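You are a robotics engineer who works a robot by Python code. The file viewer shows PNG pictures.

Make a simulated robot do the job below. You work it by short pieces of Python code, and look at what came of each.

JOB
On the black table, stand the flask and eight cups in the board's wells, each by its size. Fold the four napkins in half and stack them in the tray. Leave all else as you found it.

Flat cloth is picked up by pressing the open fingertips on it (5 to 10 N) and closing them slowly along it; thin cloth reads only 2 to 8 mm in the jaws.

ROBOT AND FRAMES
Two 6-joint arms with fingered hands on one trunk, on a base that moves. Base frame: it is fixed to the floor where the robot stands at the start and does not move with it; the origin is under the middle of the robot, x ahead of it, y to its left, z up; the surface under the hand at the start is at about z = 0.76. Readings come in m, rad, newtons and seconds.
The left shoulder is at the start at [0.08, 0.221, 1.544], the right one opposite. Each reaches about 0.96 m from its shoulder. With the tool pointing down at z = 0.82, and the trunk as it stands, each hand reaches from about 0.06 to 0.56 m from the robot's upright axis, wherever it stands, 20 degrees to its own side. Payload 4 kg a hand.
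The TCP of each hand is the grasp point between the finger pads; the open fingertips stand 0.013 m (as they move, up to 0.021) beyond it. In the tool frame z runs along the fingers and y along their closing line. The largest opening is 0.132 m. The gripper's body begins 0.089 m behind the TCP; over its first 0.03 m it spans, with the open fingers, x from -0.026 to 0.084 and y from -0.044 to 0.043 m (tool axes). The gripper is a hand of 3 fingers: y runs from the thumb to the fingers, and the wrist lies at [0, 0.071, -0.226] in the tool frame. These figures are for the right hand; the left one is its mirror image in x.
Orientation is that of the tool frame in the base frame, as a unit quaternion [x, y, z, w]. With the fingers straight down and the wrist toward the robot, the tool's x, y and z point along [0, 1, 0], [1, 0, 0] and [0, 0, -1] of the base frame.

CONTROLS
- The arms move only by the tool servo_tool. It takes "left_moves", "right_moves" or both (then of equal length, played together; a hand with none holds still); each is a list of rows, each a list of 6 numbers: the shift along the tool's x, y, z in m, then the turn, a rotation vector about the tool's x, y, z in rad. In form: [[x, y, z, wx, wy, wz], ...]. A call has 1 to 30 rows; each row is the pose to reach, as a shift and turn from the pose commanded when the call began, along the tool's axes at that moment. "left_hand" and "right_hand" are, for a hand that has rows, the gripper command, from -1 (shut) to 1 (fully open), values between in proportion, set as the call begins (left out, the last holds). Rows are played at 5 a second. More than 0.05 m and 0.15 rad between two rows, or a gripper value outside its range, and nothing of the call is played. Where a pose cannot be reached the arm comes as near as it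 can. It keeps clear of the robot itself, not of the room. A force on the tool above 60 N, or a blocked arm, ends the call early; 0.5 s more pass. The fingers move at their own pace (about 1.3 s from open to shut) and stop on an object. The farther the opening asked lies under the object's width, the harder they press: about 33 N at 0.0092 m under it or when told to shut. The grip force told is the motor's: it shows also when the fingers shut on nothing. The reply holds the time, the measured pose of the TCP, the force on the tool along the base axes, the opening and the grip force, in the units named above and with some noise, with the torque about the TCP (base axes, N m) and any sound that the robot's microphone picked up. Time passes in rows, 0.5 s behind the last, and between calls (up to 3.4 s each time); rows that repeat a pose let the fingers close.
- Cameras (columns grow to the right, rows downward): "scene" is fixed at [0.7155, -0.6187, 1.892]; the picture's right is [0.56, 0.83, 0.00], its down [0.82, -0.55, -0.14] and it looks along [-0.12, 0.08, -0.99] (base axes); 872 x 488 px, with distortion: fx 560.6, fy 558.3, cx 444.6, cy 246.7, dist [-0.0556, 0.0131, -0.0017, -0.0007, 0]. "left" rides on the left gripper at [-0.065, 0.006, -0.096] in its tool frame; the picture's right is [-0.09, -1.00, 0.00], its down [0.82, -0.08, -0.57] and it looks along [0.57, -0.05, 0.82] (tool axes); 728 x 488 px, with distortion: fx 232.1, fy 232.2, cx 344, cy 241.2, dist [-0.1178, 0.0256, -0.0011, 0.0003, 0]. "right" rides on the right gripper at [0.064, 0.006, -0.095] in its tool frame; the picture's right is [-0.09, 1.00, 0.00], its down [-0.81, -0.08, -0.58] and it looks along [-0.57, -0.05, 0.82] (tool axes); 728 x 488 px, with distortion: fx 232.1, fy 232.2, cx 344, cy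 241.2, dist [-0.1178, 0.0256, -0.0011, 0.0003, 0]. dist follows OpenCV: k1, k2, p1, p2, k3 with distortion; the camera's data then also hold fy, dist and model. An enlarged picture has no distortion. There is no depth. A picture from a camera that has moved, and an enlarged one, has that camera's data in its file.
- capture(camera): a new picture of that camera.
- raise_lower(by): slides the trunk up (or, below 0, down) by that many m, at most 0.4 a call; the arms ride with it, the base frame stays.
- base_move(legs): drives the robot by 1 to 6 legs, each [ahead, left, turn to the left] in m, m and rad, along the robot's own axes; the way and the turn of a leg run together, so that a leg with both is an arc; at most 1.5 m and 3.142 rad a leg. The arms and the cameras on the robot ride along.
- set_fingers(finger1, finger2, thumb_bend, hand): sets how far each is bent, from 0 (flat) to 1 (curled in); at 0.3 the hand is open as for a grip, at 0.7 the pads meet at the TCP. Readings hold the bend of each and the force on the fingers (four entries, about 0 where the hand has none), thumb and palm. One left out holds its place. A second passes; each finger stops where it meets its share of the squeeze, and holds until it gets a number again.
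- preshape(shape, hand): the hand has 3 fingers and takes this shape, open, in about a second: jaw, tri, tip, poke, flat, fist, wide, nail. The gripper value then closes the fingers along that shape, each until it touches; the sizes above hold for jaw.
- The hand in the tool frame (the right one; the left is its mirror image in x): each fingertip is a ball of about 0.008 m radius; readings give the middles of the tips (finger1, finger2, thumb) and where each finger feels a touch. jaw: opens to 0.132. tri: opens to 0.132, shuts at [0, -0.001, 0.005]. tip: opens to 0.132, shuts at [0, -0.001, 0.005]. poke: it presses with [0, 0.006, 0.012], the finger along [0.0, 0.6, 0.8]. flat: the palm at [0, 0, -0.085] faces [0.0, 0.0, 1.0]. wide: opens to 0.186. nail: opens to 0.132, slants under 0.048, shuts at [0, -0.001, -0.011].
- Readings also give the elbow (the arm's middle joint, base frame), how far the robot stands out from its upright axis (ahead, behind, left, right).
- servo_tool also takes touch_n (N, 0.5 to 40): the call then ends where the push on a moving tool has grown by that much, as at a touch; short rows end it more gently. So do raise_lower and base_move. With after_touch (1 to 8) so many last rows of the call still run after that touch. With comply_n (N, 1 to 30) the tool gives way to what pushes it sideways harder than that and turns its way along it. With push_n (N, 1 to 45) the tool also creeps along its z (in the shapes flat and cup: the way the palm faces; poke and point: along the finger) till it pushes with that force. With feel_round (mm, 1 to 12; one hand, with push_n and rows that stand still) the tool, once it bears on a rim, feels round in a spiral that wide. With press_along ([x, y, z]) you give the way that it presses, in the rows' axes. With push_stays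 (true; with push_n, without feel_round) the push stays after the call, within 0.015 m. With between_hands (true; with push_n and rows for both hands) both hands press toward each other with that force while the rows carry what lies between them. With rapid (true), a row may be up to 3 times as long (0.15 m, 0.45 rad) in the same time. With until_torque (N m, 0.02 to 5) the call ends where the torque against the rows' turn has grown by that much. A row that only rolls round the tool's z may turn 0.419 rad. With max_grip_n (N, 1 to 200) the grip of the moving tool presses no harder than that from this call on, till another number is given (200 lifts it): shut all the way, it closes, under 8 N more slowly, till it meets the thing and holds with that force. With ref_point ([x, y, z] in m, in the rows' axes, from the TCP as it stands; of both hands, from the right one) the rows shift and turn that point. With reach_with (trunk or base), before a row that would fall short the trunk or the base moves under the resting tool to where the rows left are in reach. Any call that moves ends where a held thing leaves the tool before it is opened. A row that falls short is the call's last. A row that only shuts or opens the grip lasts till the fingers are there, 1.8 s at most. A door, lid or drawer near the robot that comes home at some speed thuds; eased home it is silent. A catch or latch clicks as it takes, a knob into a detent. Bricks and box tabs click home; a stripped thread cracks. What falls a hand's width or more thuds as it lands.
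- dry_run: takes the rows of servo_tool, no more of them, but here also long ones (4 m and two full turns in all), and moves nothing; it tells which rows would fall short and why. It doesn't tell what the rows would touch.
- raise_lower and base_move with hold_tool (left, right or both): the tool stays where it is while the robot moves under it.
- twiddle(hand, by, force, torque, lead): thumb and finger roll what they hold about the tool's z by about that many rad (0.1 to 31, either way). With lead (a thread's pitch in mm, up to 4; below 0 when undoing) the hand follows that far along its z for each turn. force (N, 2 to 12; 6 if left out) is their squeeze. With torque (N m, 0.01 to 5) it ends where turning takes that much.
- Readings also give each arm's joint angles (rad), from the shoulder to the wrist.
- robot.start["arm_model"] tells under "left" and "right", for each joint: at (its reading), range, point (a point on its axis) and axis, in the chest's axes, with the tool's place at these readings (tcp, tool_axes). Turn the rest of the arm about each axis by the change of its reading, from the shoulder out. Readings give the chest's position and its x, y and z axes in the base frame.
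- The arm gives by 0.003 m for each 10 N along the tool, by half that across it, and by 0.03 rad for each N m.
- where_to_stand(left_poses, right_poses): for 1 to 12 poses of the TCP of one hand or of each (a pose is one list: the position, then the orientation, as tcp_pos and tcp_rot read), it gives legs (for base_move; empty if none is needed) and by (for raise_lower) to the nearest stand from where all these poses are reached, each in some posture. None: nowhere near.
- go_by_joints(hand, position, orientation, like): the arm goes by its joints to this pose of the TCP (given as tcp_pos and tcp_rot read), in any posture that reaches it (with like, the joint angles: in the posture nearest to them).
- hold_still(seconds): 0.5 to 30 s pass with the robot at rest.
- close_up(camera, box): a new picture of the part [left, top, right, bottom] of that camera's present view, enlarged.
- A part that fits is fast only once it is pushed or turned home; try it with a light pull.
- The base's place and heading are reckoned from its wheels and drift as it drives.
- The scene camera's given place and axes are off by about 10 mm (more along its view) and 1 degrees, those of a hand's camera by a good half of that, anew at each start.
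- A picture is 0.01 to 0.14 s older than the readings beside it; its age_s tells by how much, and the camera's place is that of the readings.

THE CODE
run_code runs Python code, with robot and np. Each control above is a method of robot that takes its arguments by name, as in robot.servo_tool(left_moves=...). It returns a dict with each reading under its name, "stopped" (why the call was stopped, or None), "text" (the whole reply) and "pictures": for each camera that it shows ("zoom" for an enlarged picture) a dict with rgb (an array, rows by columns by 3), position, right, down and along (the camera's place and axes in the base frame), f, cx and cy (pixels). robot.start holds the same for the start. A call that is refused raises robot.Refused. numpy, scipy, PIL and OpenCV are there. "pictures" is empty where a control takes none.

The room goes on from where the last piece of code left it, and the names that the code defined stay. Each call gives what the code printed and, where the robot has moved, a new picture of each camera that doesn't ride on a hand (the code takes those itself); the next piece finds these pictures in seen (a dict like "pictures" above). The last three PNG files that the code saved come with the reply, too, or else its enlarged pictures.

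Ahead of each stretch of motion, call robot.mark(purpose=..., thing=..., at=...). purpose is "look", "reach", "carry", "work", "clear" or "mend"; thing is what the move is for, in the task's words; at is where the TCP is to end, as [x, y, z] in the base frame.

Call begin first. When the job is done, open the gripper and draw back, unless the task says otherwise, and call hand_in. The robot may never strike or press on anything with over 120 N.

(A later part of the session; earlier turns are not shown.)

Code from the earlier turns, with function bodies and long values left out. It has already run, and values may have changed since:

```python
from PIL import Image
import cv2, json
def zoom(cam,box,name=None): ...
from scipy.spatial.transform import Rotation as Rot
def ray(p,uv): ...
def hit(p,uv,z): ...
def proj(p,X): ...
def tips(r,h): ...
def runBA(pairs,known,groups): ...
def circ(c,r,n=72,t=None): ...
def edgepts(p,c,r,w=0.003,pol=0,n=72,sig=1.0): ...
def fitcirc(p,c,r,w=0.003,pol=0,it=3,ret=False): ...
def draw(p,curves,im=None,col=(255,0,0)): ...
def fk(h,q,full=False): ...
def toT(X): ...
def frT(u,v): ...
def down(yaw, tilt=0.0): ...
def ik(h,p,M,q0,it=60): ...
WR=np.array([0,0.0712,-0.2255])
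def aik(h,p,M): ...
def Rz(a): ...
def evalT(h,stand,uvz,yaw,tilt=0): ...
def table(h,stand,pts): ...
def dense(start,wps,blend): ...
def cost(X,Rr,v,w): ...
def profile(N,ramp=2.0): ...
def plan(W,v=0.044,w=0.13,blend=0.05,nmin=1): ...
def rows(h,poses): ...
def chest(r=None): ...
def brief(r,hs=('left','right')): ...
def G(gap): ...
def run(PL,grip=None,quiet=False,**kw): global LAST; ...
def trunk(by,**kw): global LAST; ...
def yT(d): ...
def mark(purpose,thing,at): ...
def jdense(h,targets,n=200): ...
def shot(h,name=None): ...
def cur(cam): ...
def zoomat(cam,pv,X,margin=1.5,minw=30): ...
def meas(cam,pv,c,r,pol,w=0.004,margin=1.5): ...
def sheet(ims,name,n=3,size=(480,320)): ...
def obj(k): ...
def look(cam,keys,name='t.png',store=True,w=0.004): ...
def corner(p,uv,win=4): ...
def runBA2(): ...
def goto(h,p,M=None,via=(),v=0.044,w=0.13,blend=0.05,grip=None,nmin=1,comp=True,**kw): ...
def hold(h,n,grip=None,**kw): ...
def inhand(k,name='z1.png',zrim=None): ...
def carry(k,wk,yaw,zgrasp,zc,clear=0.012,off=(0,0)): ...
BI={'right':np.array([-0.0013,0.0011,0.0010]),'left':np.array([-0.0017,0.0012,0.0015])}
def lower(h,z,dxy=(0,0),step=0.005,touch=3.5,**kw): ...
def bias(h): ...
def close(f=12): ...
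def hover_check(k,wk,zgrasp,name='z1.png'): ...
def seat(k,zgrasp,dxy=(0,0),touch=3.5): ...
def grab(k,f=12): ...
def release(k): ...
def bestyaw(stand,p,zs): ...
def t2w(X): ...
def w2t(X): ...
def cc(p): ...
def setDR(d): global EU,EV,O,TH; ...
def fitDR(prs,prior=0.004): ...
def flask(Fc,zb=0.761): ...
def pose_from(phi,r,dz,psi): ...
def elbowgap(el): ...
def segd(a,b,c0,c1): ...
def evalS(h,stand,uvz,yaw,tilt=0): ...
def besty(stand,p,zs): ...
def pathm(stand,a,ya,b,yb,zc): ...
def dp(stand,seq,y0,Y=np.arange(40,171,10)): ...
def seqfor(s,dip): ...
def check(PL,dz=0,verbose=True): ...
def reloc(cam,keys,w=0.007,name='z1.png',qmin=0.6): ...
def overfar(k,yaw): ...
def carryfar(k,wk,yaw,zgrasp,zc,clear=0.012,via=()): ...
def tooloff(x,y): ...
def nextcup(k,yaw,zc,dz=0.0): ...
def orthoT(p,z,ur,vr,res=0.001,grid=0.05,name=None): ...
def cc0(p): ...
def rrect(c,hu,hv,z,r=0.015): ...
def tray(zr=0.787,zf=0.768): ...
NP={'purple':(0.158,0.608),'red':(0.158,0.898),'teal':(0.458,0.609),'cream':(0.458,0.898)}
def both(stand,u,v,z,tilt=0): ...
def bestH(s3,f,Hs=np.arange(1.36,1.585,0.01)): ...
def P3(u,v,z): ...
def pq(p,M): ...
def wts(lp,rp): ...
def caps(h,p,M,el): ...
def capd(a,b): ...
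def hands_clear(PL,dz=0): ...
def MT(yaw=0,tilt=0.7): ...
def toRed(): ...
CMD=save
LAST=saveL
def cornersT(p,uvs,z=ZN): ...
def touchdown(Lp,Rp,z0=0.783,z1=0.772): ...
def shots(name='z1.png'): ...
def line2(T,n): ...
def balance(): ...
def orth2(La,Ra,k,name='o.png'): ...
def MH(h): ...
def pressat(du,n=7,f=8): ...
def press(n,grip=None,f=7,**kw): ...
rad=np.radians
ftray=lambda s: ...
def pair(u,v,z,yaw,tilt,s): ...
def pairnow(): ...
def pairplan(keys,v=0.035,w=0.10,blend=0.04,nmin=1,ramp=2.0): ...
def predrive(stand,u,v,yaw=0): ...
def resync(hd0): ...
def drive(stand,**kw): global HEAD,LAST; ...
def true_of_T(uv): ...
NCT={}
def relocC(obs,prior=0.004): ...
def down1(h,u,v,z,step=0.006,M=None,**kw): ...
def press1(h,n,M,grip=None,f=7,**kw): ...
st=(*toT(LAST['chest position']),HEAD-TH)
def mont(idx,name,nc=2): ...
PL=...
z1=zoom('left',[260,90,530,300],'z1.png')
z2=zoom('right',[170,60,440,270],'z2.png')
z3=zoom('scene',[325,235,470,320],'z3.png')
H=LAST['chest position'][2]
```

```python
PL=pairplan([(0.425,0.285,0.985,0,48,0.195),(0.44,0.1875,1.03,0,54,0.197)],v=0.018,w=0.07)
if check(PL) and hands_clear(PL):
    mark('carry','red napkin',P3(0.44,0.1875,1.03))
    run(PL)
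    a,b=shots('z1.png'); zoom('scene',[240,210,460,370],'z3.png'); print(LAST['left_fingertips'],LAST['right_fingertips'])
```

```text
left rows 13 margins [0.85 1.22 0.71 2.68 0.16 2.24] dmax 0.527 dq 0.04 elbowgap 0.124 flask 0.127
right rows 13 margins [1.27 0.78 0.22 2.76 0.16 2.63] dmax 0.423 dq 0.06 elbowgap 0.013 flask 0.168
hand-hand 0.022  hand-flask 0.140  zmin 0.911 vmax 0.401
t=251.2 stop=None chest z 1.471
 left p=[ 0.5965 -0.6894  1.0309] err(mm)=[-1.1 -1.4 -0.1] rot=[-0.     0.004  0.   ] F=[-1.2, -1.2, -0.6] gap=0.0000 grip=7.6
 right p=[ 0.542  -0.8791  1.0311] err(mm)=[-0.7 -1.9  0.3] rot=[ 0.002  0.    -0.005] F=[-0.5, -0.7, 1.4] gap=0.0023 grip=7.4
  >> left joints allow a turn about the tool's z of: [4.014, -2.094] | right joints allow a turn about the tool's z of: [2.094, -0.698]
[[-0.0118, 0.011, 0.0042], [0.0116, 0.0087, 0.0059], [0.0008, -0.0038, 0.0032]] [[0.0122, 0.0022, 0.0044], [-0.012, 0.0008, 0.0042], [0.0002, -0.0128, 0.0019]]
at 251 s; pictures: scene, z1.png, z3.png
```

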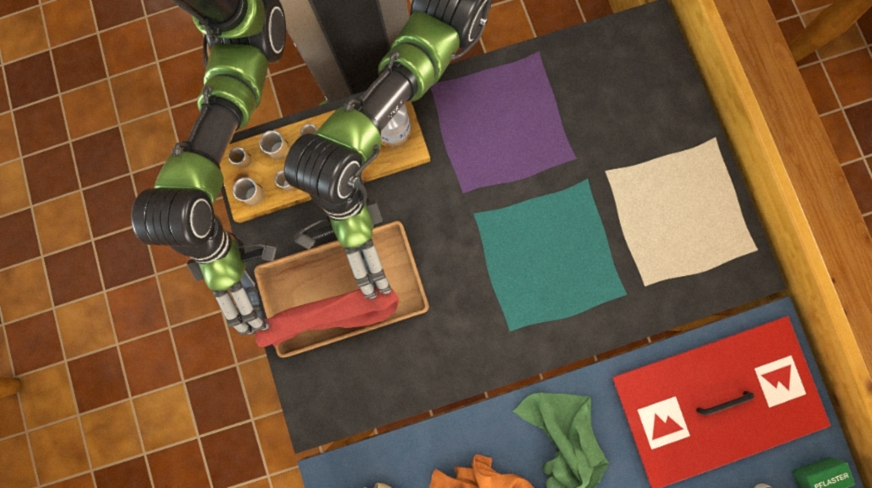

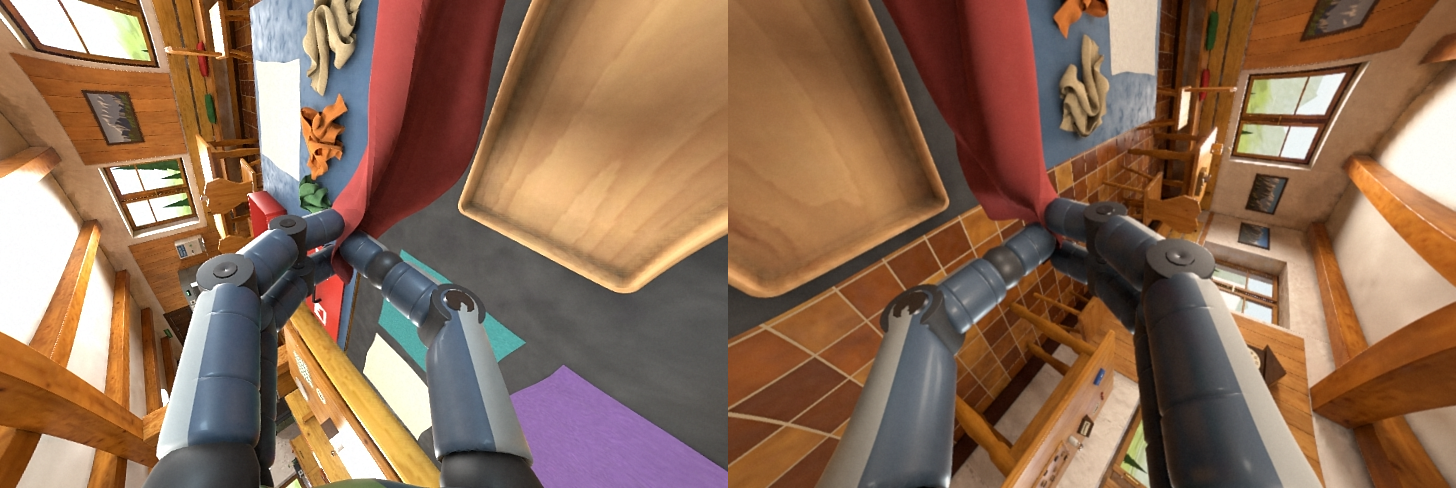

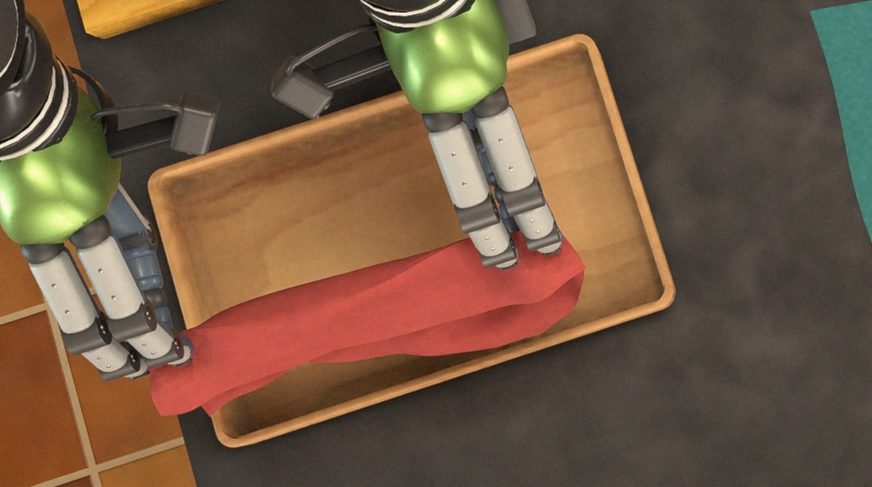

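```python
z1=zoom('left',[250,60,550,300],'z1.png'); z2=zoom('right',[130,50,430,290],'z2.png'); z3=zoom('scene',[250,275,410,365],'z3.png')
z1['cam']='left'; z2['cam']='right'
def enh(p,name):
    im=p['rgb'].astype(np.float32); r=im[...,0]; m=(r>1.5*im[...,1])&(r>1.45*im[...,2])&(im[...,1]<1.35*im[...,2]+5)
    g=cv2.GaussianBlur(r,(0,0),1.0); lo,hi=np.percentile(g[m],[0.5,99.5]); g=np.clip((g-lo)/(hi-lo),0,1)
    hp=cv2.GaussianBlur(r,(0,0),1.2)-cv2.GaussianBlur(r,(0,0),5)
    g=np.clip(g*0.8+0.1+hp/40,0,1)*255
    out=np.where(m[...,None],np.stack([g,g,g],-1),im*0.5).astype(np.uint8); Image.fromarray(out).save(name)
enh(z1,'z1.png'); enh(z2,'z2.png'); enh(z3,'z3.png')
```

```text
at 251 s; pictures: z1.png, z2.png, z3.png
```

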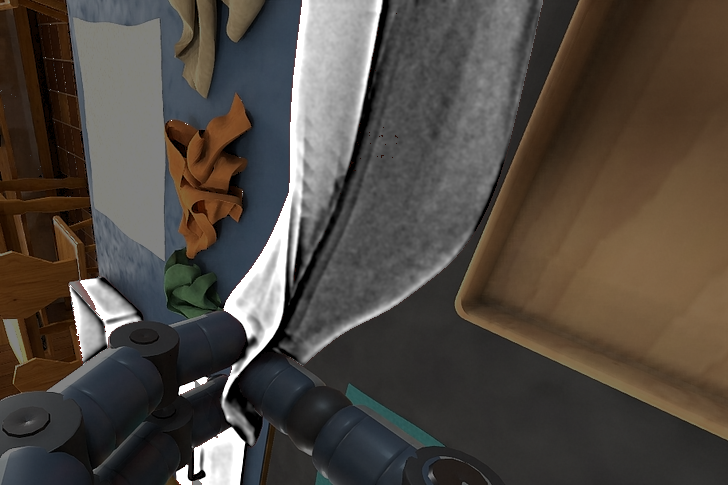

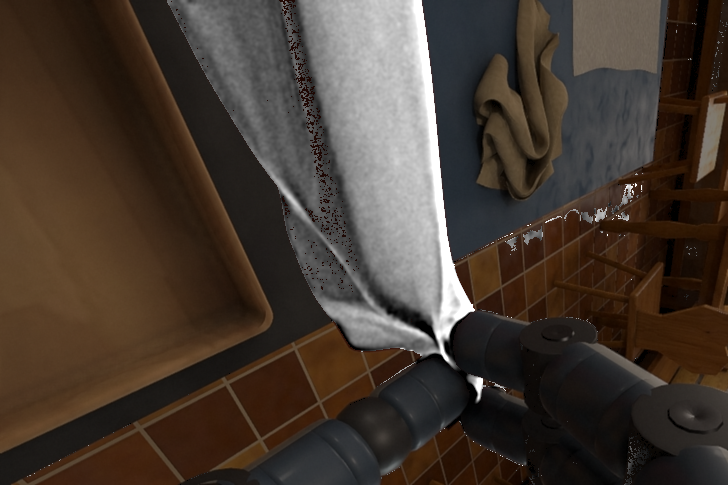

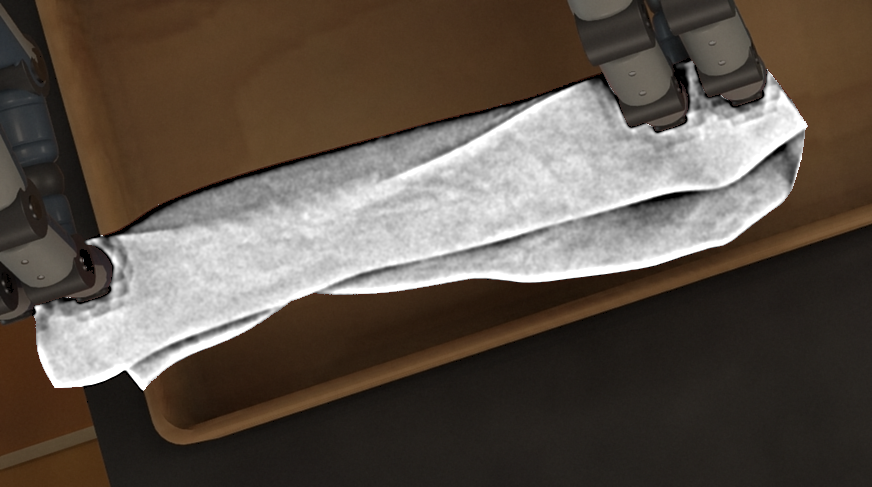

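```python
def tri2(obs):
    A=np.zeros((3,3)); b_=np.zeros(3); L=[]
    for p,uv in obs:
        c=cc(p); d=ray(c,np.array([uv],float))[0]; d/=np.linalg.norm(d); o=np.array(c['position']); Pm=np.eye(3)-np.outer(d,d); A+=Pm; b_+=Pm@o; L.append((Pm,o))
    X=np.linalg.solve(A,b_); return np.r_[toT(X),X[2]].round(4),[round(float(np.linalg.norm(Pm@(X-o))),4) for Pm,o in L]
for ru in [(355,350),(325,303),(283,200)]:
    for su in [(145,388),(55,386),(320,293)]:
        print('R',ru,su,tri2([(z2,ru),(z3,su)]))
for lu in [(305,362),(470,240),(390,308),(250,445)]:
    for su in [(722,243),(790,192),(806,126),(540,282)]:
        print('L',lu,su,tri2([(z1,lu),(z3,su)]))
```

```text
R (355, 350) (145, 388) (array([0.4716, 0.0645, 0.9258]), [0.0096, 0.0096])
R (355, 350) (55, 386) (array([0.4671, 0.0521, 0.93  ]), [0.0043, 0.0043])
R (355, 350) (320, 293) (array([0.4518, 0.1165, 0.9744]), [0.0345, 0.0345])
R (325, 303) (145, 388) (array([0.4742, 0.0707, 0.9063]), [0.0028, 0.0028])
R (325, 303) (55, 386) (array([0.4668, 0.0627, 0.9232]), [0.0164, 0.0164])
R (325, 303) (320, 293) (array([0.4582, 0.1142, 0.9406]), [0.0259, 0.0259])
R (283, 200) (145, 388) (array([0.469 , 0.1011, 0.9332]), [0.0246, 0.0246])
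R (283, 200) (55, 386) (array([0.4578, 0.0959, 0.9663]), [0.0354, 0.0354])
R (283, 200) (320, 293) (array([0.4639, 0.1287, 0.9194]), [0.0061, 0.0061])
L (305, 362) (722, 243) (array([0.4746, 0.2888, 0.9888]), [0.0228, 0.0228])
L (305, 362) (790, 192) (array([0.4742, 0.3044, 0.9784]), [0.0115, 0.0115])
L (305, 362) (806, 126) (array([0.4639, 0.3084, 0.9817]), [0.0014, 0.0014])
L (305, 362) (540, 282) (array([0.4582, 0.25  , 1.0253]), [0.039, 0.039])
L (470, 240) (722, 243) (array([0.4782, 0.2665, 0.8582]), [0.0115, 0.0115])
L (470, 240) (790, 192) (array([0.4763, 0.2815, 0.8419]), [0.0025, 0.0025])
L (470, 240) (806, 126) (array([0.463 , 0.2862, 0.8588]), [0.0132, 0.0132])
L (470, 240) (540, 282) (array([0.4608, 0.2323, 0.935 ]), [0.0329, 0.0329])
L (390, 308) (722, 243) (array([0.4749, 0.2807, 0.934 ]), [0.0197, 0.0197])
L (390, 308) (790, 192) (array([0.4741, 0.2962, 0.9191]), [0.0073, 0.0073])
L (390, 308) (806, 126) (array([0.4628, 0.3004, 0.9261]), [0.0032, 0.0032])
L (390, 308) (540, 282) (array([0.4582, 0.2432, 0.989 ]), [0.0375, 0.0375])
L (250, 445) (722, 243) (array([0.467 , 0.2964, 1.0279]), [0.0319, 0.0319])
L (250, 445) (790, 192) (array([0.4669, 0.3131, 1.0195]), [0.0219, 0.0219])
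L (250, 445) (806, 126) (array([0.458 , 0.3177, 1.0199]), [0.012, 0.012])
L (250, 445) (540, 282) (array([0.4521, 0.2545, 1.0534]), [0.0446, 0.0446])
at 251 s; pictures: none, as the robot has not moved
```

```python
def quad(u,v0,v1,z0,z1,n=20):
    t=np.linspace(0,1,n)
    P=[P3(u,v0+(v1-v0)*s,z0) for s in t]+[P3(u,v1,z0+(z1-z0)*s) for s in t]+[P3(u,v1+(v0-v1)*s,z1) for s in t]+[P3(u,v0,z1+(z0-z1)*s) for s in t]
    return np.array(P)
def polyl(p,X,im,col,closed=False):
    uv=proj(cc(p),X); ok=(np.abs(uv)<2500).all(1)
    for i in range(len(uv)-1):
        if ok[i] and ok[i+1] and np.linalg.norm(uv[i]-uv[i+1])<200: cv2.line(im,tuple(np.round(uv[i]).astype(int)),tuple(np.round(uv[i+1]).astype(int)),col,1,cv2.LINE_AA)
for p,nm in((z1,'z1.png'),(z2,'z2.png'),(z3,'z3.png')):
    im=np.ascontiguousarray(p['rgb'].copy())
    polyl(p,quad(0.47,0.065,0.31,0.83,1.01),im,(0,255,0)); polyl(p,quad(0.47,0.065,0.31,0.92,1.01),im,(0,255,255)); polyl(p,quad(0.45,0.065,0.31,0.92,1.01),im,(255,255,0))
    Image.fromarray(im).save(nm)
```

```text
at 251 s; pictures: z1.png, z2.png, z3.png
```

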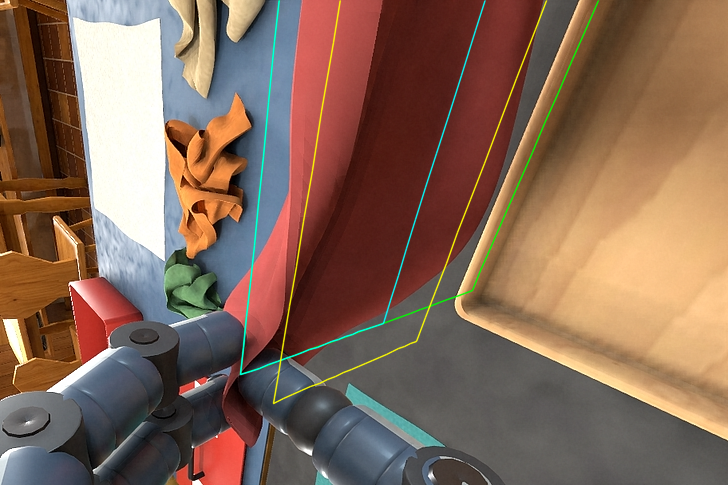

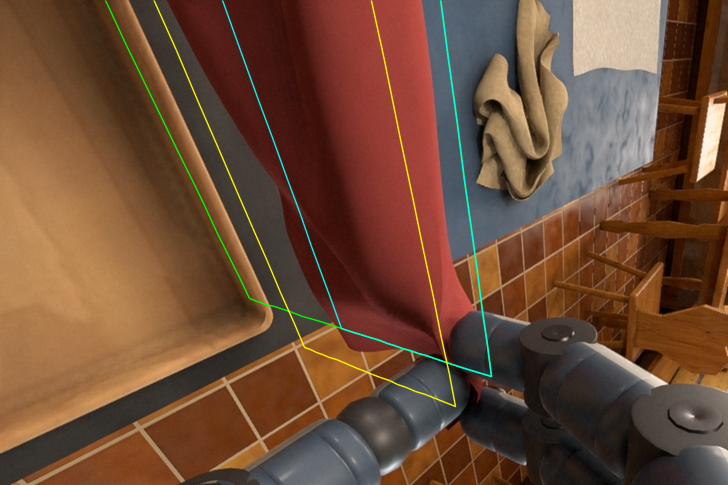

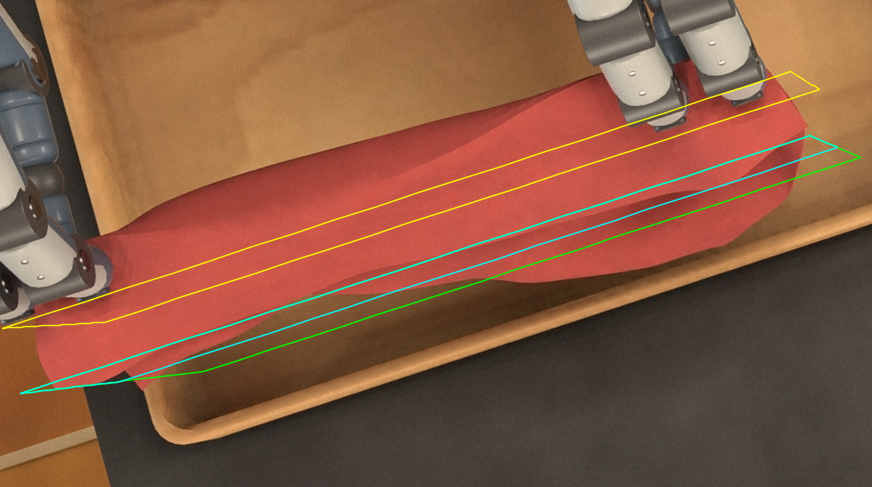

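```python
def pm(stand,u,v,z,yaw,tilt,s=0.195):
    d=np.array([-np.sin(rad(yaw)),np.cos(rad(yaw))])*s/2
    return (round(float(evalS('left',stand,[u+d[0],v+d[1],z],rad(yaw),rad(tilt))),2),round(float(evalS('right',stand,[u-d[0],v-d[1],z],rad(yaw),rad(tilt))),2))
for H in (1.471,1.50,1.534):
  for uc in (0.33,0.36,0.39):
    print('H',H,'uc',uc)
    for (v,z,yaw) in [(0.27,0.98,35),(0.32,0.93,65),(0.345,0.885,90),(0.39,0.83,90),(0.435,0.785,90)]:
        print('   ',v,z,yaw,[(t,pm((*st,H),uc,v,z,yaw,t)) for t in (-10,0,10,20,30,40)])
```

```text
H 1.471 uc 0.33
    0.27 0.98 35 [(-10, (-0.13, -0.63)), (0, (-0.11, -0.55)), (10, (-0.08, -0.44)), (20, (-0.05, -0.31)), (30, (-0.01, -0.14)), (40, (0.03, 0.05))]
    0.32 0.93 65 [(-10, (0.32, -0.36)), (0, (0.32, -0.29)), (10, (0.3, -0.2)), (20, (0.27, -0.09)), (30, (0.23, 0.04)), (40, (0.19, 0.17))]
    0.345 0.885 90 [(-10, (0.66, -0.1)), (0, (0.67, -0.03)), (10, (0.63, 0.05)), (20, (0.52, 0.13)), (30, (0.42, 0.22)), (40, (0.34, 0.3))]
    0.39 0.83 90 [(-10, (0.63, -0.0)), (0, (0.69, 0.07)), (10, (0.61, 0.16)), (20, (0.51, 0.26)), (30, (0.42, 0.36)), (40, (0.35, 0.46))]
    0.435 0.785 90 [(-10, (0.58, 0.14)), (0, (0.63, 0.19)), (10, (0.57, 0.27)), (20, (0.41, 0.37)), (30, (0.27, 0.49)), (40, (0.15, 0.61))]
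H 1.471 uc 0.36
    0.27 0.98 35 [(-10, (-0.14, -0.61)), (0, (-0.12, -0.54)), (10, (-0.09, -0.44)), (20, (-0.05, -0.31)), (30, (-0.01, -0.15)), (40, (0.04, 0.03))]
    0.32 0.93 65 [(-10, (0.3, -0.33)), (0, (0.29, -0.26)), (10, (0.28, -0.18)), (20, (0.25, -0.08)), (30, (0.22, 0.04)), (40, (0.19, 0.17))]
    0.345 0.885 90 [(-10, (0.72, -0.06)), (0, (0.7, 0.01)), (10, (0.61, 0.07)), (20, (0.52, 0.15)), (30, (0.43, 0.23)), (40, (0.35, 0.31))]
    0.39 0.83 90 [(-10, (0.72, 0.05)), (0, (0.77, 0.11)), (10, (0.69, 0.19)), (20, (0.59, 0.28)), (30, (0.5, 0.38)), (40, (0.43, 0.47))]
    0.435 0.785 90 [(-10, (0.67, 0.1)), (0, (0.71, 0.25)), (10, (0.68, 0.32)), (20, (0.53, 0.41)), (30, (0.39, 0.51)), (40, (0.28, 0.62))]
H 1.471 uc 0.39
    0.27 0.98 35 [(-10, (-0.15, -0.59)), (0, (-0.13, -0.52)), (10, (-0.09, -0.42)), (20, (-0.05, -0.3)), (30, (-0.0, -0.15)), (40, (0.05, 0.02))]
    0.32 0.93 65 [(-10, (0.28, -0.29)), (0, (0.28, -0.23)), (10, (0.27, -0.15)), (20, (0.25, -0.06)), (30, (0.23, 0.05)), (40, (0.21, 0.17))]
    0.345 0.885 90 [(-10, (0.74, -0.01)), (0, (0.68, 0.04)), (10, (0.6, 0.11)), (20, (0.51, 0.18)), (30, (0.44, 0.25)), (40, (0.37, 0.32))]
    0.39 0.83 90 [(-10, (0.76, 0.11)), (0, (0.74, 0.16)), (10, (0.7, 0.23)), (20, (0.63, 0.31)), (30, (0.56, 0.4)), (40, (0.5, 0.49))]
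    0.435 0.785 90 [(-10, (0.74, -1.0)), (0, (0.77, 0.2)), (10, (0.76, 0.37)), (20, (0.63, 0.45)), (30, (0.5, 0.55)), (40, (0.4, 0.62))]
H 1.5 uc 0.33
    0.27 0.98 35 [(-10, (-0.08, -0.57)), (0, (-0.05, -0.48)), (10, (-0.01, -0.36)), (20, (0.03, -0.22)), (30, (0.07, -0.05)), (40, (0.12, 0.14))]
    0.32 0.93 65 [(-10, (0.38, -0.3)), (0, (0.39, -0.22)), (10, (0.37, -0.12)), (20, (0.35, -0.01)), (30, (0.31, 0.12)), (40, (0.27, 0.26))]
    0.345 0.885 90 [(-10, (0.7, -0.04)), (0, (0.75, 0.04)), (10, (0.68, 0.12)), (20, (0.58, 0.21)), (30, (0.5, 0.3)), (40, (0.42, 0.39))]
    0.39 0.83 90 [(-10, (0.63, 0.08)), (0, (0.69, 0.15)), (10, (0.63, 0.24)), (20, (0.56, 0.34)), (30, (0.49, 0.45)), (40, (0.43, 0.55))]
    0.435 0.785 90 [(-10, (0.58, 0.07)), (0, (0.63, 0.29)), (10, (0.58, 0.36)), (20, (0.43, 0.47)), (30, (0.31, 0.58)), (40, (0.2, 0.7))]
H 1.5 uc 0.36
    0.27 0.98 35 [(-10, (-0.1, -0.55)), (0, (-0.06, -0.47)), (10, (-0.02, -0.36)), (20, (0.02, -0.22)), (30, (0.07, -0.06)), (40, (0.12, 0.12))]
    0.32 0.93 65 [(-10, (0.35, -0.27)), (0, (0.36, -0.19)), (10, (0.35, -0.1)), (20, (0.33, 0.0)), (30, (0.31, 0.13)), (40, (0.28, 0.25))]
    0.345 0.885 90 [(-10, (0.78, 0.01)), (0, (0.77, 0.07)), (10, (0.69, 0.15)), (20, (0.6, 0.23)), (30, (0.51, 0.31)), (40, (0.44, 0.39))]
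    0.39 0.83 90 [(-10, (0.72, 0.13)), (0, (0.77, 0.19)), (10, (0.73, 0.27)), (20, (0.65, 0.37)), (30, (0.58, 0.47)), (40, (0.52, 0.56))]
    0.435 0.785 90 [(-10, (0.67, -1.0)), (0, (0.71, 0.18)), (10, (0.7, 0.37)), (20, (0.56, 0.5)), (30, (0.44, 0.58)), (40, (0.33, 0.6))]
H 1.5 uc 0.39
    0.27 0.98 35 [(-10, (-0.1, -0.52)), (0, (-0.07, -0.45)), (10, (-0.03, -0.35)), (20, (0.02, -0.22)), (30, (0.08, -0.06)), (40, (0.13, 0.11))]
    0.32 0.93 65 [(-10, (0.33, -0.23)), (0, (0.34, -0.16)), (10, (0.34, -0.08)), (20, (0.33, 0.02)), (30, (0.31, 0.13)), (40, (0.29, 0.25))]
    0.345 0.885 90 [(-10, (0.79, 0.05)), (0, (0.75, 0.11)), (10, (0.67, 0.18)), (20, (0.59, 0.26)), (30, (0.52, 0.33)), (40, (0.46, 0.41))]
    0.39 0.83 90 [(-10, (0.8, 0.2)), (0, (0.81, 0.24)), (10, (0.77, 0.31)), (20, (0.72, 0.4)), (30, (0.65, 0.49)), (40, (0.6, 0.58))]
    0.435 0.785 90 [(-10, (0.76, -1.0)), (0, (0.79, 0.04)), (10, (0.81, 0.23)), (20, (0.68, 0.36)), (30, (0.57, 0.44)), (40, (0.47, 0.45))]
H 1.534 uc 0.33
    0.27 0.98 35 [(-10, (-0.02, -0.49)), (0, (0.02, -0.39)), (10, (0.07, -0.27)), (20, (0.12, -0.12)), (30, (0.17, 0.06)), (40, (0.21, 0.09))]
    0.32 0.93 65 [(-10, (0.44, -0.23)), (0, (0.46, -0.14)), (10, (0.46, -0.03)), (20, (0.44, 0.09)), (30, (0.41, 0.22)), (40, (0.37, 0.36))]
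    0.345 0.885 90 [(-10, (0.7, 0.04)), (0, (0.77, 0.12)), (10, (0.72, 0.21)), (20, (0.6, 0.3)), (30, (0.51, 0.4)), (40, (0.45, 0.49))]
    0.39 0.83 90 [(-10, (0.63, 0.18)), (0, (0.69, 0.25)), (10, (0.66, 0.34)), (20, (0.59, 0.44)), (30, (0.54, 0.55)), (40, (0.51, 0.66))]
    0.435 0.785 90 [(-10, (0.58, -1.0)), (0, (0.63, 0.11)), (10, (0.59, 0.3)), (20, (0.45, 0.44)), (30, (0.34, 0.51)), (40, (0.26, 0.52))]
H 1.534 uc 0.36
    0.27 0.98 35 [(-10, (-0.03, -0.47)), (0, (0.01, -0.38)), (10, (0.06, -0.26)), (20, (0.11, -0.12)), (30, (0.17, 0.04)), (40, (0.22, 0.22))]
    0.32 0.93 65 [(-10, (0.41, -0.19)), (0, (0.43, -0.11)), (10, (0.44, -0.01)), (20, (0.43, 0.1)), (30, (0.4, 0.22)), (40, (0.38, 0.35))]
    0.345 0.885 90 [(-10, (0.78, 0.09)), (0, (0.84, 0.16)), (10, (0.78, 0.24)), (20, (0.66, 0.32)), (30, (0.57, 0.41)), (40, (0.5, 0.49))]
    0.39 0.83 90 [(-10, (0.72, 0.18)), (0, (0.77, 0.3)), (10, (0.78, 0.38)), (20, (0.71, 0.47)), (30, (0.65, 0.57)), (40, (0.57, 0.67))]
    0.435 0.785 90 [(-10, (0.67, -1.0)), (0, (0.71, -1.0)), (10, (0.73, 0.17)), (20, (0.6, 0.31)), (30, (0.49, 0.38)), (40, (0.41, 0.38))]
H 1.534 uc 0.39
    0.27 0.98 35 [(-10, (-0.04, -0.44)), (0, (0.01, -0.36)), (10, (0.06, -0.25)), (20, (0.11, -0.12)), (30, (0.17, 0.04)), (40, (0.23, 0.21))]
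    0.32 0.93 65 [(-10, (0.39, -0.15)), (0, (0.41, -0.08)), (10, (0.42, 0.01)), (20, (0.42, 0.11)), (30, (0.41, 0.23)), (40, (0.39, 0.35))]
    0.345 0.885 90 [(-10, (0.86, 0.14)), (0, (0.83, 0.2)), (10, (0.77, 0.27)), (20, (0.69, 0.35)), (30, (0.62, 0.43)), (40, (0.55, 0.51))]
    0.39 0.83 90 [(-10, (0.8, 0.04)), (0, (0.85, 0.26)), (10, (0.87, 0.42)), (20, (0.82, 0.51)), (30, (0.72, 0.6)), (40, (0.52, 0.59))]
    0.435 0.785 90 [(-10, (0.76, -1.0)), (0, (0.79, -1.0)), (10, (0.83, 0.04)), (20, (0.74, 0.17)), (30, (0.61, 0.24)), (40, (0.41, 0.24))]
at 251 s; pictures: none, as the robot has not moved
```

```python
PL=pairplan([(0.39,0.28,0.99,40,44,0.195),(0.36,0.355,0.935,78,28,0.195),(0.36,0.368,0.875,90,17,0.195),(0.36,0.44,0.788,90,7,0.195)],v=0.02,w=0.10,blend=0.03)
if check(PL) and hands_clear(PL):
    mark('mend','red napkin',P3(0.36,0.44,0.788))
    run(PL)
    a,b=shots('z1.png'); zoom('scene',[360,160,560,330],'z3.png')
```

```text
left rows 29 margins [0.77 0.97 0.73 2.32 0.04 0.71] dmax 0.543 dq 0.09 elbowgap 0.103 flask 0.090
right rows 29 margins [1.27 0.85 0.23 2.41 0.01 1.81] dmax 0.661 dq 0.11 elbowgap 0.030 flask 0.128
right hand would fall short: row 21, 22, 23 (row 21: the arm would meet the other arm; short by 0.013 m and 0.052 rad; the last pose is in reach with the trunk moved by -0.05 m; with reach_with the robot looks for a place from which the rows are in reach)
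left fingertips at the last pose, as now bent (base frame): [[0.484, -0.483, 0.786], [0.46, -0.478, 0.784], [0.468, -0.494, 0.785]]
right fingertips at the last pose, as now bent (base frame): [[0.647, -0.541, 0.786], [0.669, -0.549, 0.785], [0.654, -0.558, 0.786]]
at 251 s; pictures: scene
```

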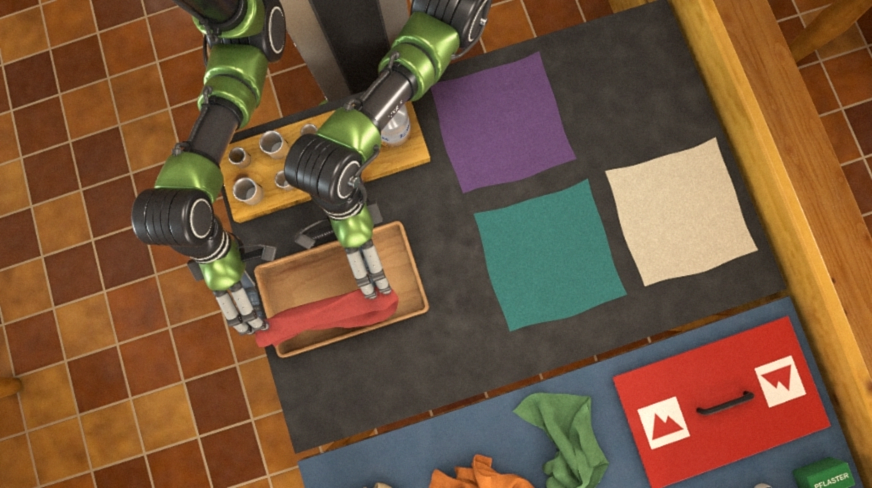

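```python
def lean(PL,angs):
    # angs: {hand: list of degrees}; positive leans the hand's body outward (away from the other hand)
    out={}
    for h in PL:
        s=1 if h=='left' else -1
        out[h]=[(p,M@Rot.from_rotvec([0,-s*rad(a_),0]).as_matrix()) for (p,M),a_ in zip(PL[h],angs[h])]
    return out
p,M=pair(0.36,0.44,0.8,0,0,0.2)['left']; Mt=lean({'left':[(p,M)]},{'left':[10]})['left'][0][1]; print('left wrist dv',toT(p+Mt@WR)-toT(p+M@WR))
res={}
for uc,ye,ll,lr in [(0.36,90,12,0),(0.38,90,12,0),(0.38,85,8,0),(0.38,90,15,-5),(0.38,90,20,0)]:
    PL=pairplan([(0.40,0.28,0.99,40,44,0.195),(uc,0.355,0.935,ye-12,28,0.195),(uc,0.368,0.875,ye,16,0.195),(uc,0.44,0.788,ye,7,0.195)],v=0.021,w=0.105,blend=0.03)
    n=len(PL['left']); w=np.clip((np.arange(n)-4)/12,0,1)
    PL=lean(PL,{'left':w*ll,'right':w*lr}); print(uc,ye,ll,lr)
    ok=check(PL); hc=hands_clear(PL); print(ok,hc); res[(uc,ye,ll,lr)]=PL
```

```text
left wrist dv [-0.      0.0392]
0.36 90 12 0
left rows 28 margins [0.78 0.86 0.62 2.38 0.08 0.76] dmax 0.525 dq 0.09 elbowgap 0.106 flask 0.068
right rows 28 margins [1.27 0.85 0.23 2.41 0.01 1.81] dmax 0.661 dq 0.11 elbowgap 0.030 flask 0.128
hand-hand -0.007  hand-flask 0.036  zmin 0.789 vmax 0.440
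True False
0.38 90 12 0
left rows 27 margins [0.79 0.91 0.66 2.37 0.08 0.8 ] dmax 0.534 dq 0.09 elbowgap 0.103 flask 0.078
right rows 27 margins [1.27 0.85 0.23 2.4  0.01 1.8 ] dmax 0.673 dq 0.12 elbowgap 0.031 flask 0.138
hand-hand -0.012  hand-flask 0.055  zmin 0.789 vmax 0.440
True False
0.38 85 8 0
left rows 27 margins [0.79 0.94 0.67 2.32 0.07 0.89] dmax 0.539 dq 0.09 elbowgap 0.101 flask 0.091
right rows 27 margins [1.27 0.85 0.23 2.43 0.01 1.87] dmax 0.671 dq 0.12 elbowgap 0.030 flask 0.138
hand-hand -0.006  hand-flask 0.063  zmin 0.789 vmax 0.449
True False
0.38 90 15 -5
left rows 27 margins [0.79 0.88 0.64 2.39 0.08 0.81] dmax 0.531 dq 0.09 elbowgap 0.105 flask 0.071
right rows 27 margins [1.27 0.85 0.23 2.37 0.05 1.86] dmax 0.662 dq 0.11 elbowgap 0.031 flask 0.128
hand-hand -0.010  hand-flask 0.049  zmin 0.789 vmax 0.440
True False
0.38 90 20 0
left rows 27 margins [0.79 0.85 0.61 2.41 0.08 0.82] dmax 0.528 dq 0.10 elbowgap 0.106 flask 0.059
right rows 27 margins [1.27 0.85 0.23 2.4  0.01 1.8 ] dmax 0.673 dq 0.12 elbowgap 0.031 flask 0.138
hand-hand 0.004  hand-flask 0.039  zmin 0.789 vmax 0.440
True False
at 251 s; pictures: scene
```

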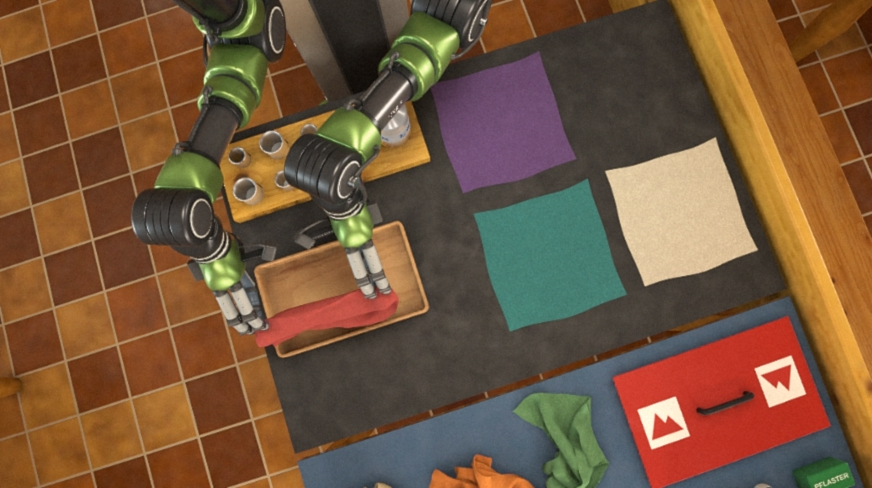

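```python
def dtilt(PL,angs): return {h:[(p,M@Rot.from_rotvec([-rad(a_),0,0]).as_matrix()) for (p,M),a_ in zip(PL[h],angs[h])] for h in PL}
res={}
for uc,ye,tl,tr,ll in [(0.37,90,-12,8,4),(0.37,90,-14,12,4),(0.37,88,-10,12,6)]:
    PL=pairplan([(0.40,0.28,0.99,40,44,0.195),(uc,0.355,0.935,ye-12,28,0.195),(uc,0.368,0.875,ye,16,0.195),(uc,0.44,0.789,ye,7,0.195)],v=0.021,w=0.105,blend=0.03)
    n=len(PL['left']); w=np.clip((np.arange(n)-6)/12,0,1)
    PL=lean(dtilt(PL,{'left':w*tl,'right':w*tr}),{'left':w*ll,'right':w*0}); print(uc,ye,tl,tr,ll)
    ok=check(PL); hc=hands_clear(PL); print(ok,hc); res[(uc,ye,tl,tr,ll)]=PL
```

```text
0.37 90 -12 8 4
left rows 27 margins [0.79 0.92 0.65 2.07 0.04 0.87] dmax 0.542 dq 0.10 elbowgap 0.094 flask 0.105
right rows 27 margins [1.27 0.85 0.23 2.5  0.07 1.77] dmax 0.650 dq 0.10 elbowgap 0.031 flask 0.132
hand-hand 0.024  hand-flask 0.062  zmin 0.790 vmax 0.440
True True
0.37 90 -14 12 4
left rows 27 margins [0.79 0.91 0.64 2.03 0.04 0.89] dmax 0.544 dq 0.10 elbowgap 0.093 flask 0.107
right rows 27 margins [1.27 0.85 0.23 2.55 0.08 1.76] dmax 0.643 dq 0.09 elbowgap 0.031 flask 0.132
hand-hand 0.024  hand-flask 0.063  zmin 0.790 vmax 0.440
True True
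0.37 88 -10 12 6
left rows 27 margins [0.79 0.91 0.64 2.11 0.05 0.9 ] dmax 0.538 dq 0.10 elbowgap 0.094 flask 0.102
right rows 27 margins [1.27 0.85 0.23 2.56 0.08 1.78] dmax 0.642 dq 0.09 elbowgap 0.031 flask 0.132
hand-hand 0.024  hand-flask 0.059  zmin 0.790 vmax 0.444
True True
at 251 s; pictures: scene
```

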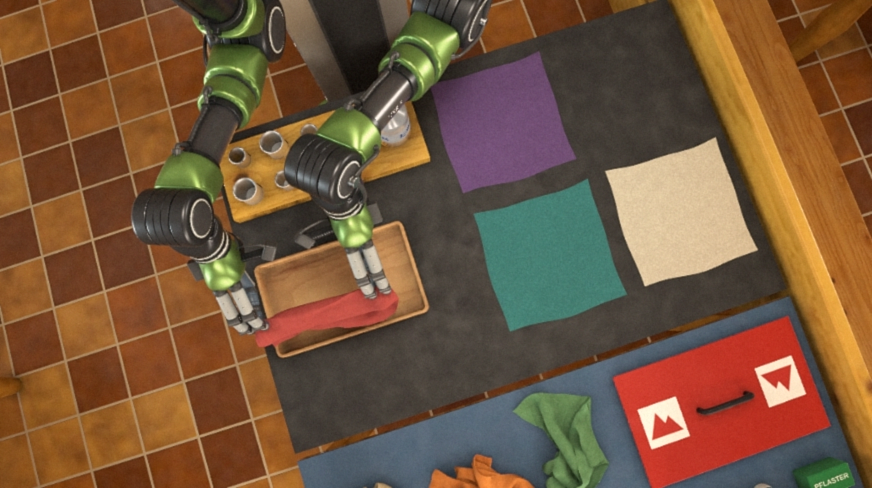

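```python
PL=res[(0.37,90,-12,8,4)]
mark('mend','red napkin',P3(0.37,0.44,0.789))
run(PL)
a,b=shots('z1.png'); zoom('scene',[360,160,560,330],'z3.png')
```

```text
t=258.2 stop=None chest z 1.471
 left p=[ 0.4784 -0.4922  0.7902] err(mm)=[-1.3  1.2  0.2] rot=[-0.    -0.001  0.   ] F=[-2.4, 1.0, -2.4] gap=0.0000 grip=7.8
 right p=[ 0.6674 -0.5489  0.7902] err(mm)=[ 0.4 -1.1  0.4] rot=[0.001 0.    0.001] F=[0.4, 1.1, 2.6] gap=0.0023 grip=8.2
  >> left joints allow a turn about the tool's z of: [1.571, -0.873] | right joints allow a turn about the tool's z of: [4.189, -1.92]
at 258 s; pictures: scene, z1.png, z3.png
```

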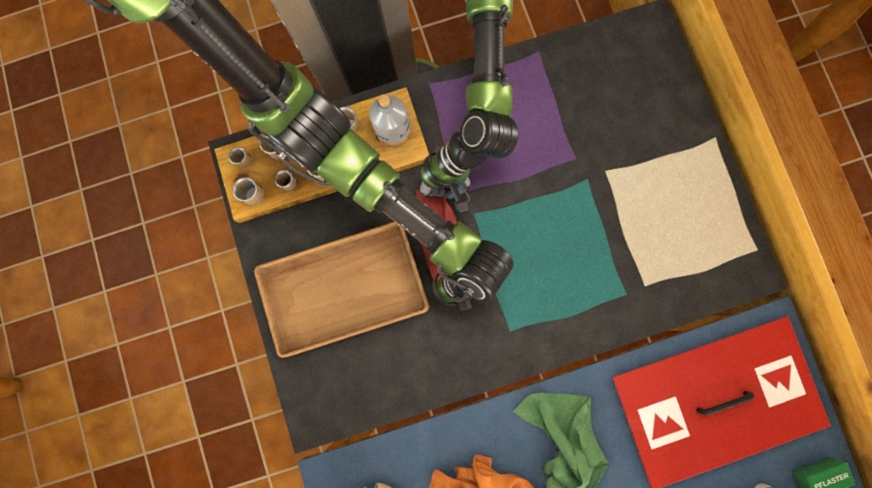

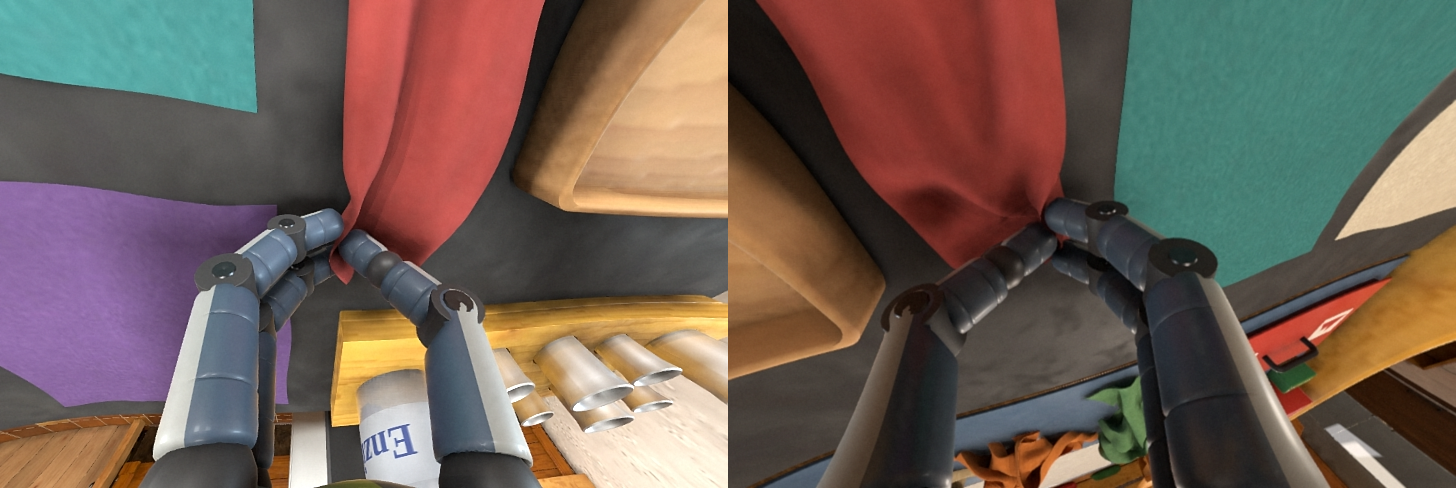

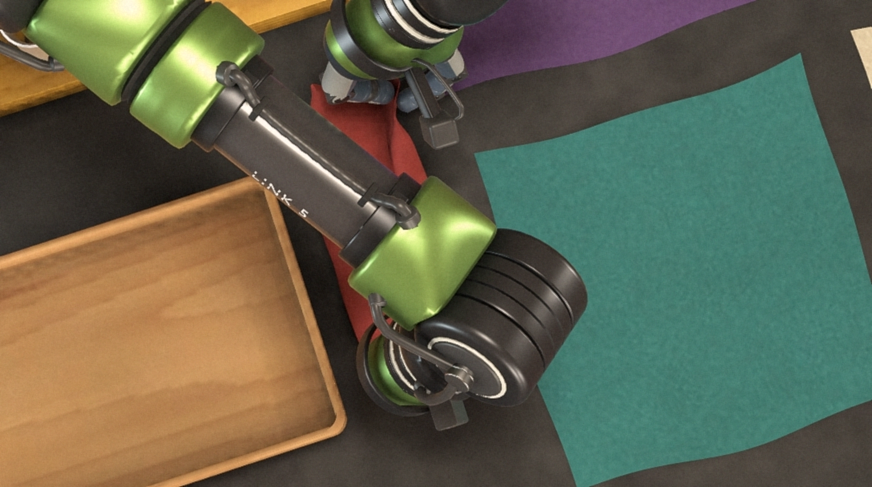

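```python
mark('clear','red napkin',P3(0.37,0.44,0.86))
A={h:[(CMD[h][0]+[0,0,dz_],CMD[h][1]) for dz_ in (0,0.002,0.008)] for h in('left','right')}
run(A,grip={'left':G(0.04),'right':G(0.04)})
trunk(1.534-LAST['chest position'][2])
a,b=shots('z1.png')
print(NP,NCT['purple'])
u,v=NP['purple']
for H in (1.50,1.52,1.534,1.55):
    print(H,[ (z,t,pm((*st,H),u,v,z,0,t,0.196)) for z,t in [(0.775,0),(0.80,0),(0.83,8),(0.87,20),(0.91,30)]])
```

```text
t=260.7 stop=None chest z 1.471
 left p=[ 0.4785 -0.4937  0.7983] err(mm)=[-1.2 -0.3  0.3] rot=[-0.    -0.001  0.   ] F=[-2.4, 1.2, -2.6] gap=0.0394 grip=0.0
 right p=[ 0.667  -0.5489  0.7984] err(mm)=[ 0.  -1.1  0.6] rot=[0.001 0.    0.001] F=[0.4, 0.9, 1.8] gap=0.0384 grip=0.0
  >> left joints allow a turn about the tool's z of: [1.571, -0.873] | right joints allow a turn about the tool's z of: [4.189, -1.92]
t=262.0 stop=None chest z 1.534
 left p=[ 0.4794 -0.4935  0.8607] err(mm)=[-0.3 -0.1 -0.8] rot=[-0.    -0.001  0.   ] F=[-2.8, 1.1, -2.6] gap=0.0394 grip=0.1
 right p=[ 0.6673 -0.549   0.8606] err(mm)=[ 0.3 -1.2 -0.7] rot=[0.001 0.    0.001] F=[-0.5, 1.3, 1.8] gap=0.0384 grip=0.2
{'purple': (0.158, 0.608), 'red': (0.158, 0.898), 'teal': (0.458, 0.609), 'cream': (0.458, 0.898)} [[0.0281 0.4869]
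 [0.0308 0.7351]
 [0.2835 0.729 ]
 [0.2801 0.481 ]]
1.5 [(0.775, 0, (0.05, 0.28)), (0.8, 0, (-0.02, 0.3)), (0.83, 8, (0.03, 0.3)), (0.87, 20, (-0.23, 0.31)), (0.91, 30, (-0.62, 0.26))]
1.52 [(0.775, 0, (0.11, 0.34)), (0.8, 0, (0.03, 0.35)), (0.83, 8, (0.09, 0.36)), (0.87, 20, (-0.21, 0.36)), (0.91, 30, (-0.6, 0.32))]
1.534 [(0.775, 0, (0.15, 0.38)), (0.8, 0, (0.07, 0.39)), (0.83, 8, (0.13, 0.39)), (0.87, 20, (-0.19, 0.4)), (0.91, 30, (-0.59, 0.36))]
1.55 [(0.775, 0, (0.2, 0.44)), (0.8, 0, (0.12, 0.43)), (0.83, 8, (0.17, 0.44)), (0.87, 20, (-0.17, 0.44)), (0.91, 30, (-0.58, 0.41))]
at 262 s; pictures: scene, z1.png
```

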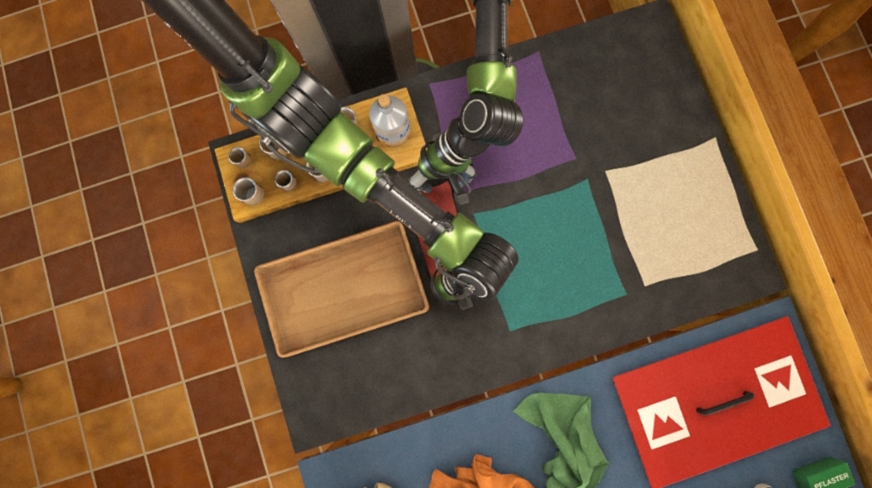

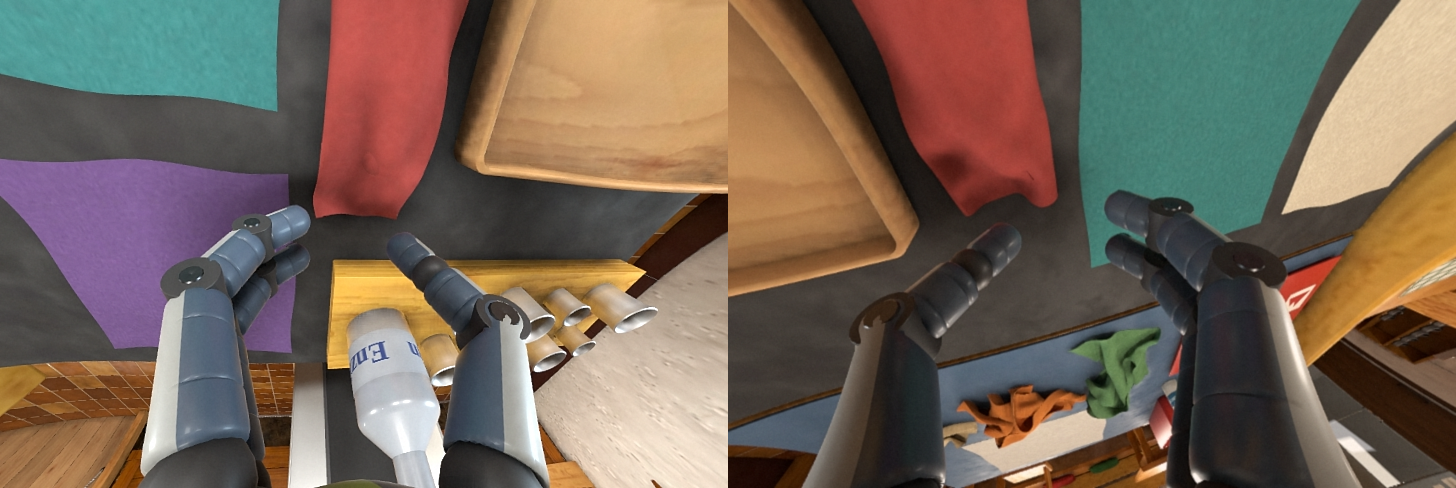

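```python
YAW=0; TILT={'left':0.2,'right':-0.2}
v1=pair(0.30,0.565,0.85,45,10,0.21); v2=pair(0.19,0.603,0.822,8,5,0.205)
PL=plan({'left':[v1['left'],v2['left'],(P3(0.157,0.708,0.797)-BI['left'],MH('left'))],'right':[v1['right'],v2['right'],(P3(0.154,0.508,0.797)-BI['right'],MH('right'))]},v=0.035,w=0.12)
if check(PL) and hands_clear(PL):
    mark('reach','purple napkin',P3(0.156,0.608,0.775))
    run(PL)
    a,b=shots('z1.png'); orth2(a,b,'purple'); zr=zoom('scene',[390,170,510,320],'z3.png')
    for h in('left','right'): print(toT(tips(LAST,h)).round(4).tolist(),tips(LAST,h)[:,2])
```

```text
left rows 16 margins [1.38 0.85 0.82 2.09 0.04 1.38] dmax 0.570 dq 0.16 elbowgap 0.050 flask 0.157
right rows 16 margins [0.93 1.15 1.12 2.24 0.07 1.96] dmax 0.643 dq 0.17 elbowgap 0.109 flask 0.056
hand-hand 0.021  hand-flask 0.044  zmin 0.798 vmax 0.708
t=265.8 stop=None chest z 1.534
 left p=[ 0.4428 -0.2039  0.7977] err(mm)=[-0.7 -0.1 -0.3] rot=[-0.003 -0.002 -0.001] F=[0.0, -0.3, 0.3] gap=0.0394 grip=0.0
 right p=[ 0.385  -0.3963  0.7977] err(mm)=[ 0.2 -1.2 -0.1] rot=[-0.001 -0.001  0.003] F=[0.2, -0.4, -0.2] gap=0.0384 grip=0.0
  >> left joints allow a turn about the tool's z of: [2.443, -2.094] | right joints allow a turn about the tool's z of: [1.745, -4.363]
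[[0.1839, 0.6962], [0.1835, 0.7199], [0.127, 0.7076]] [0.7932 0.7933 0.7934]
[[0.182, 0.5193], [0.1819, 0.4952], [0.1245, 0.5074]] [0.7923 0.7913 0.7935]
at 266 s; pictures: scene, z1.png, o.png, z3.png
```

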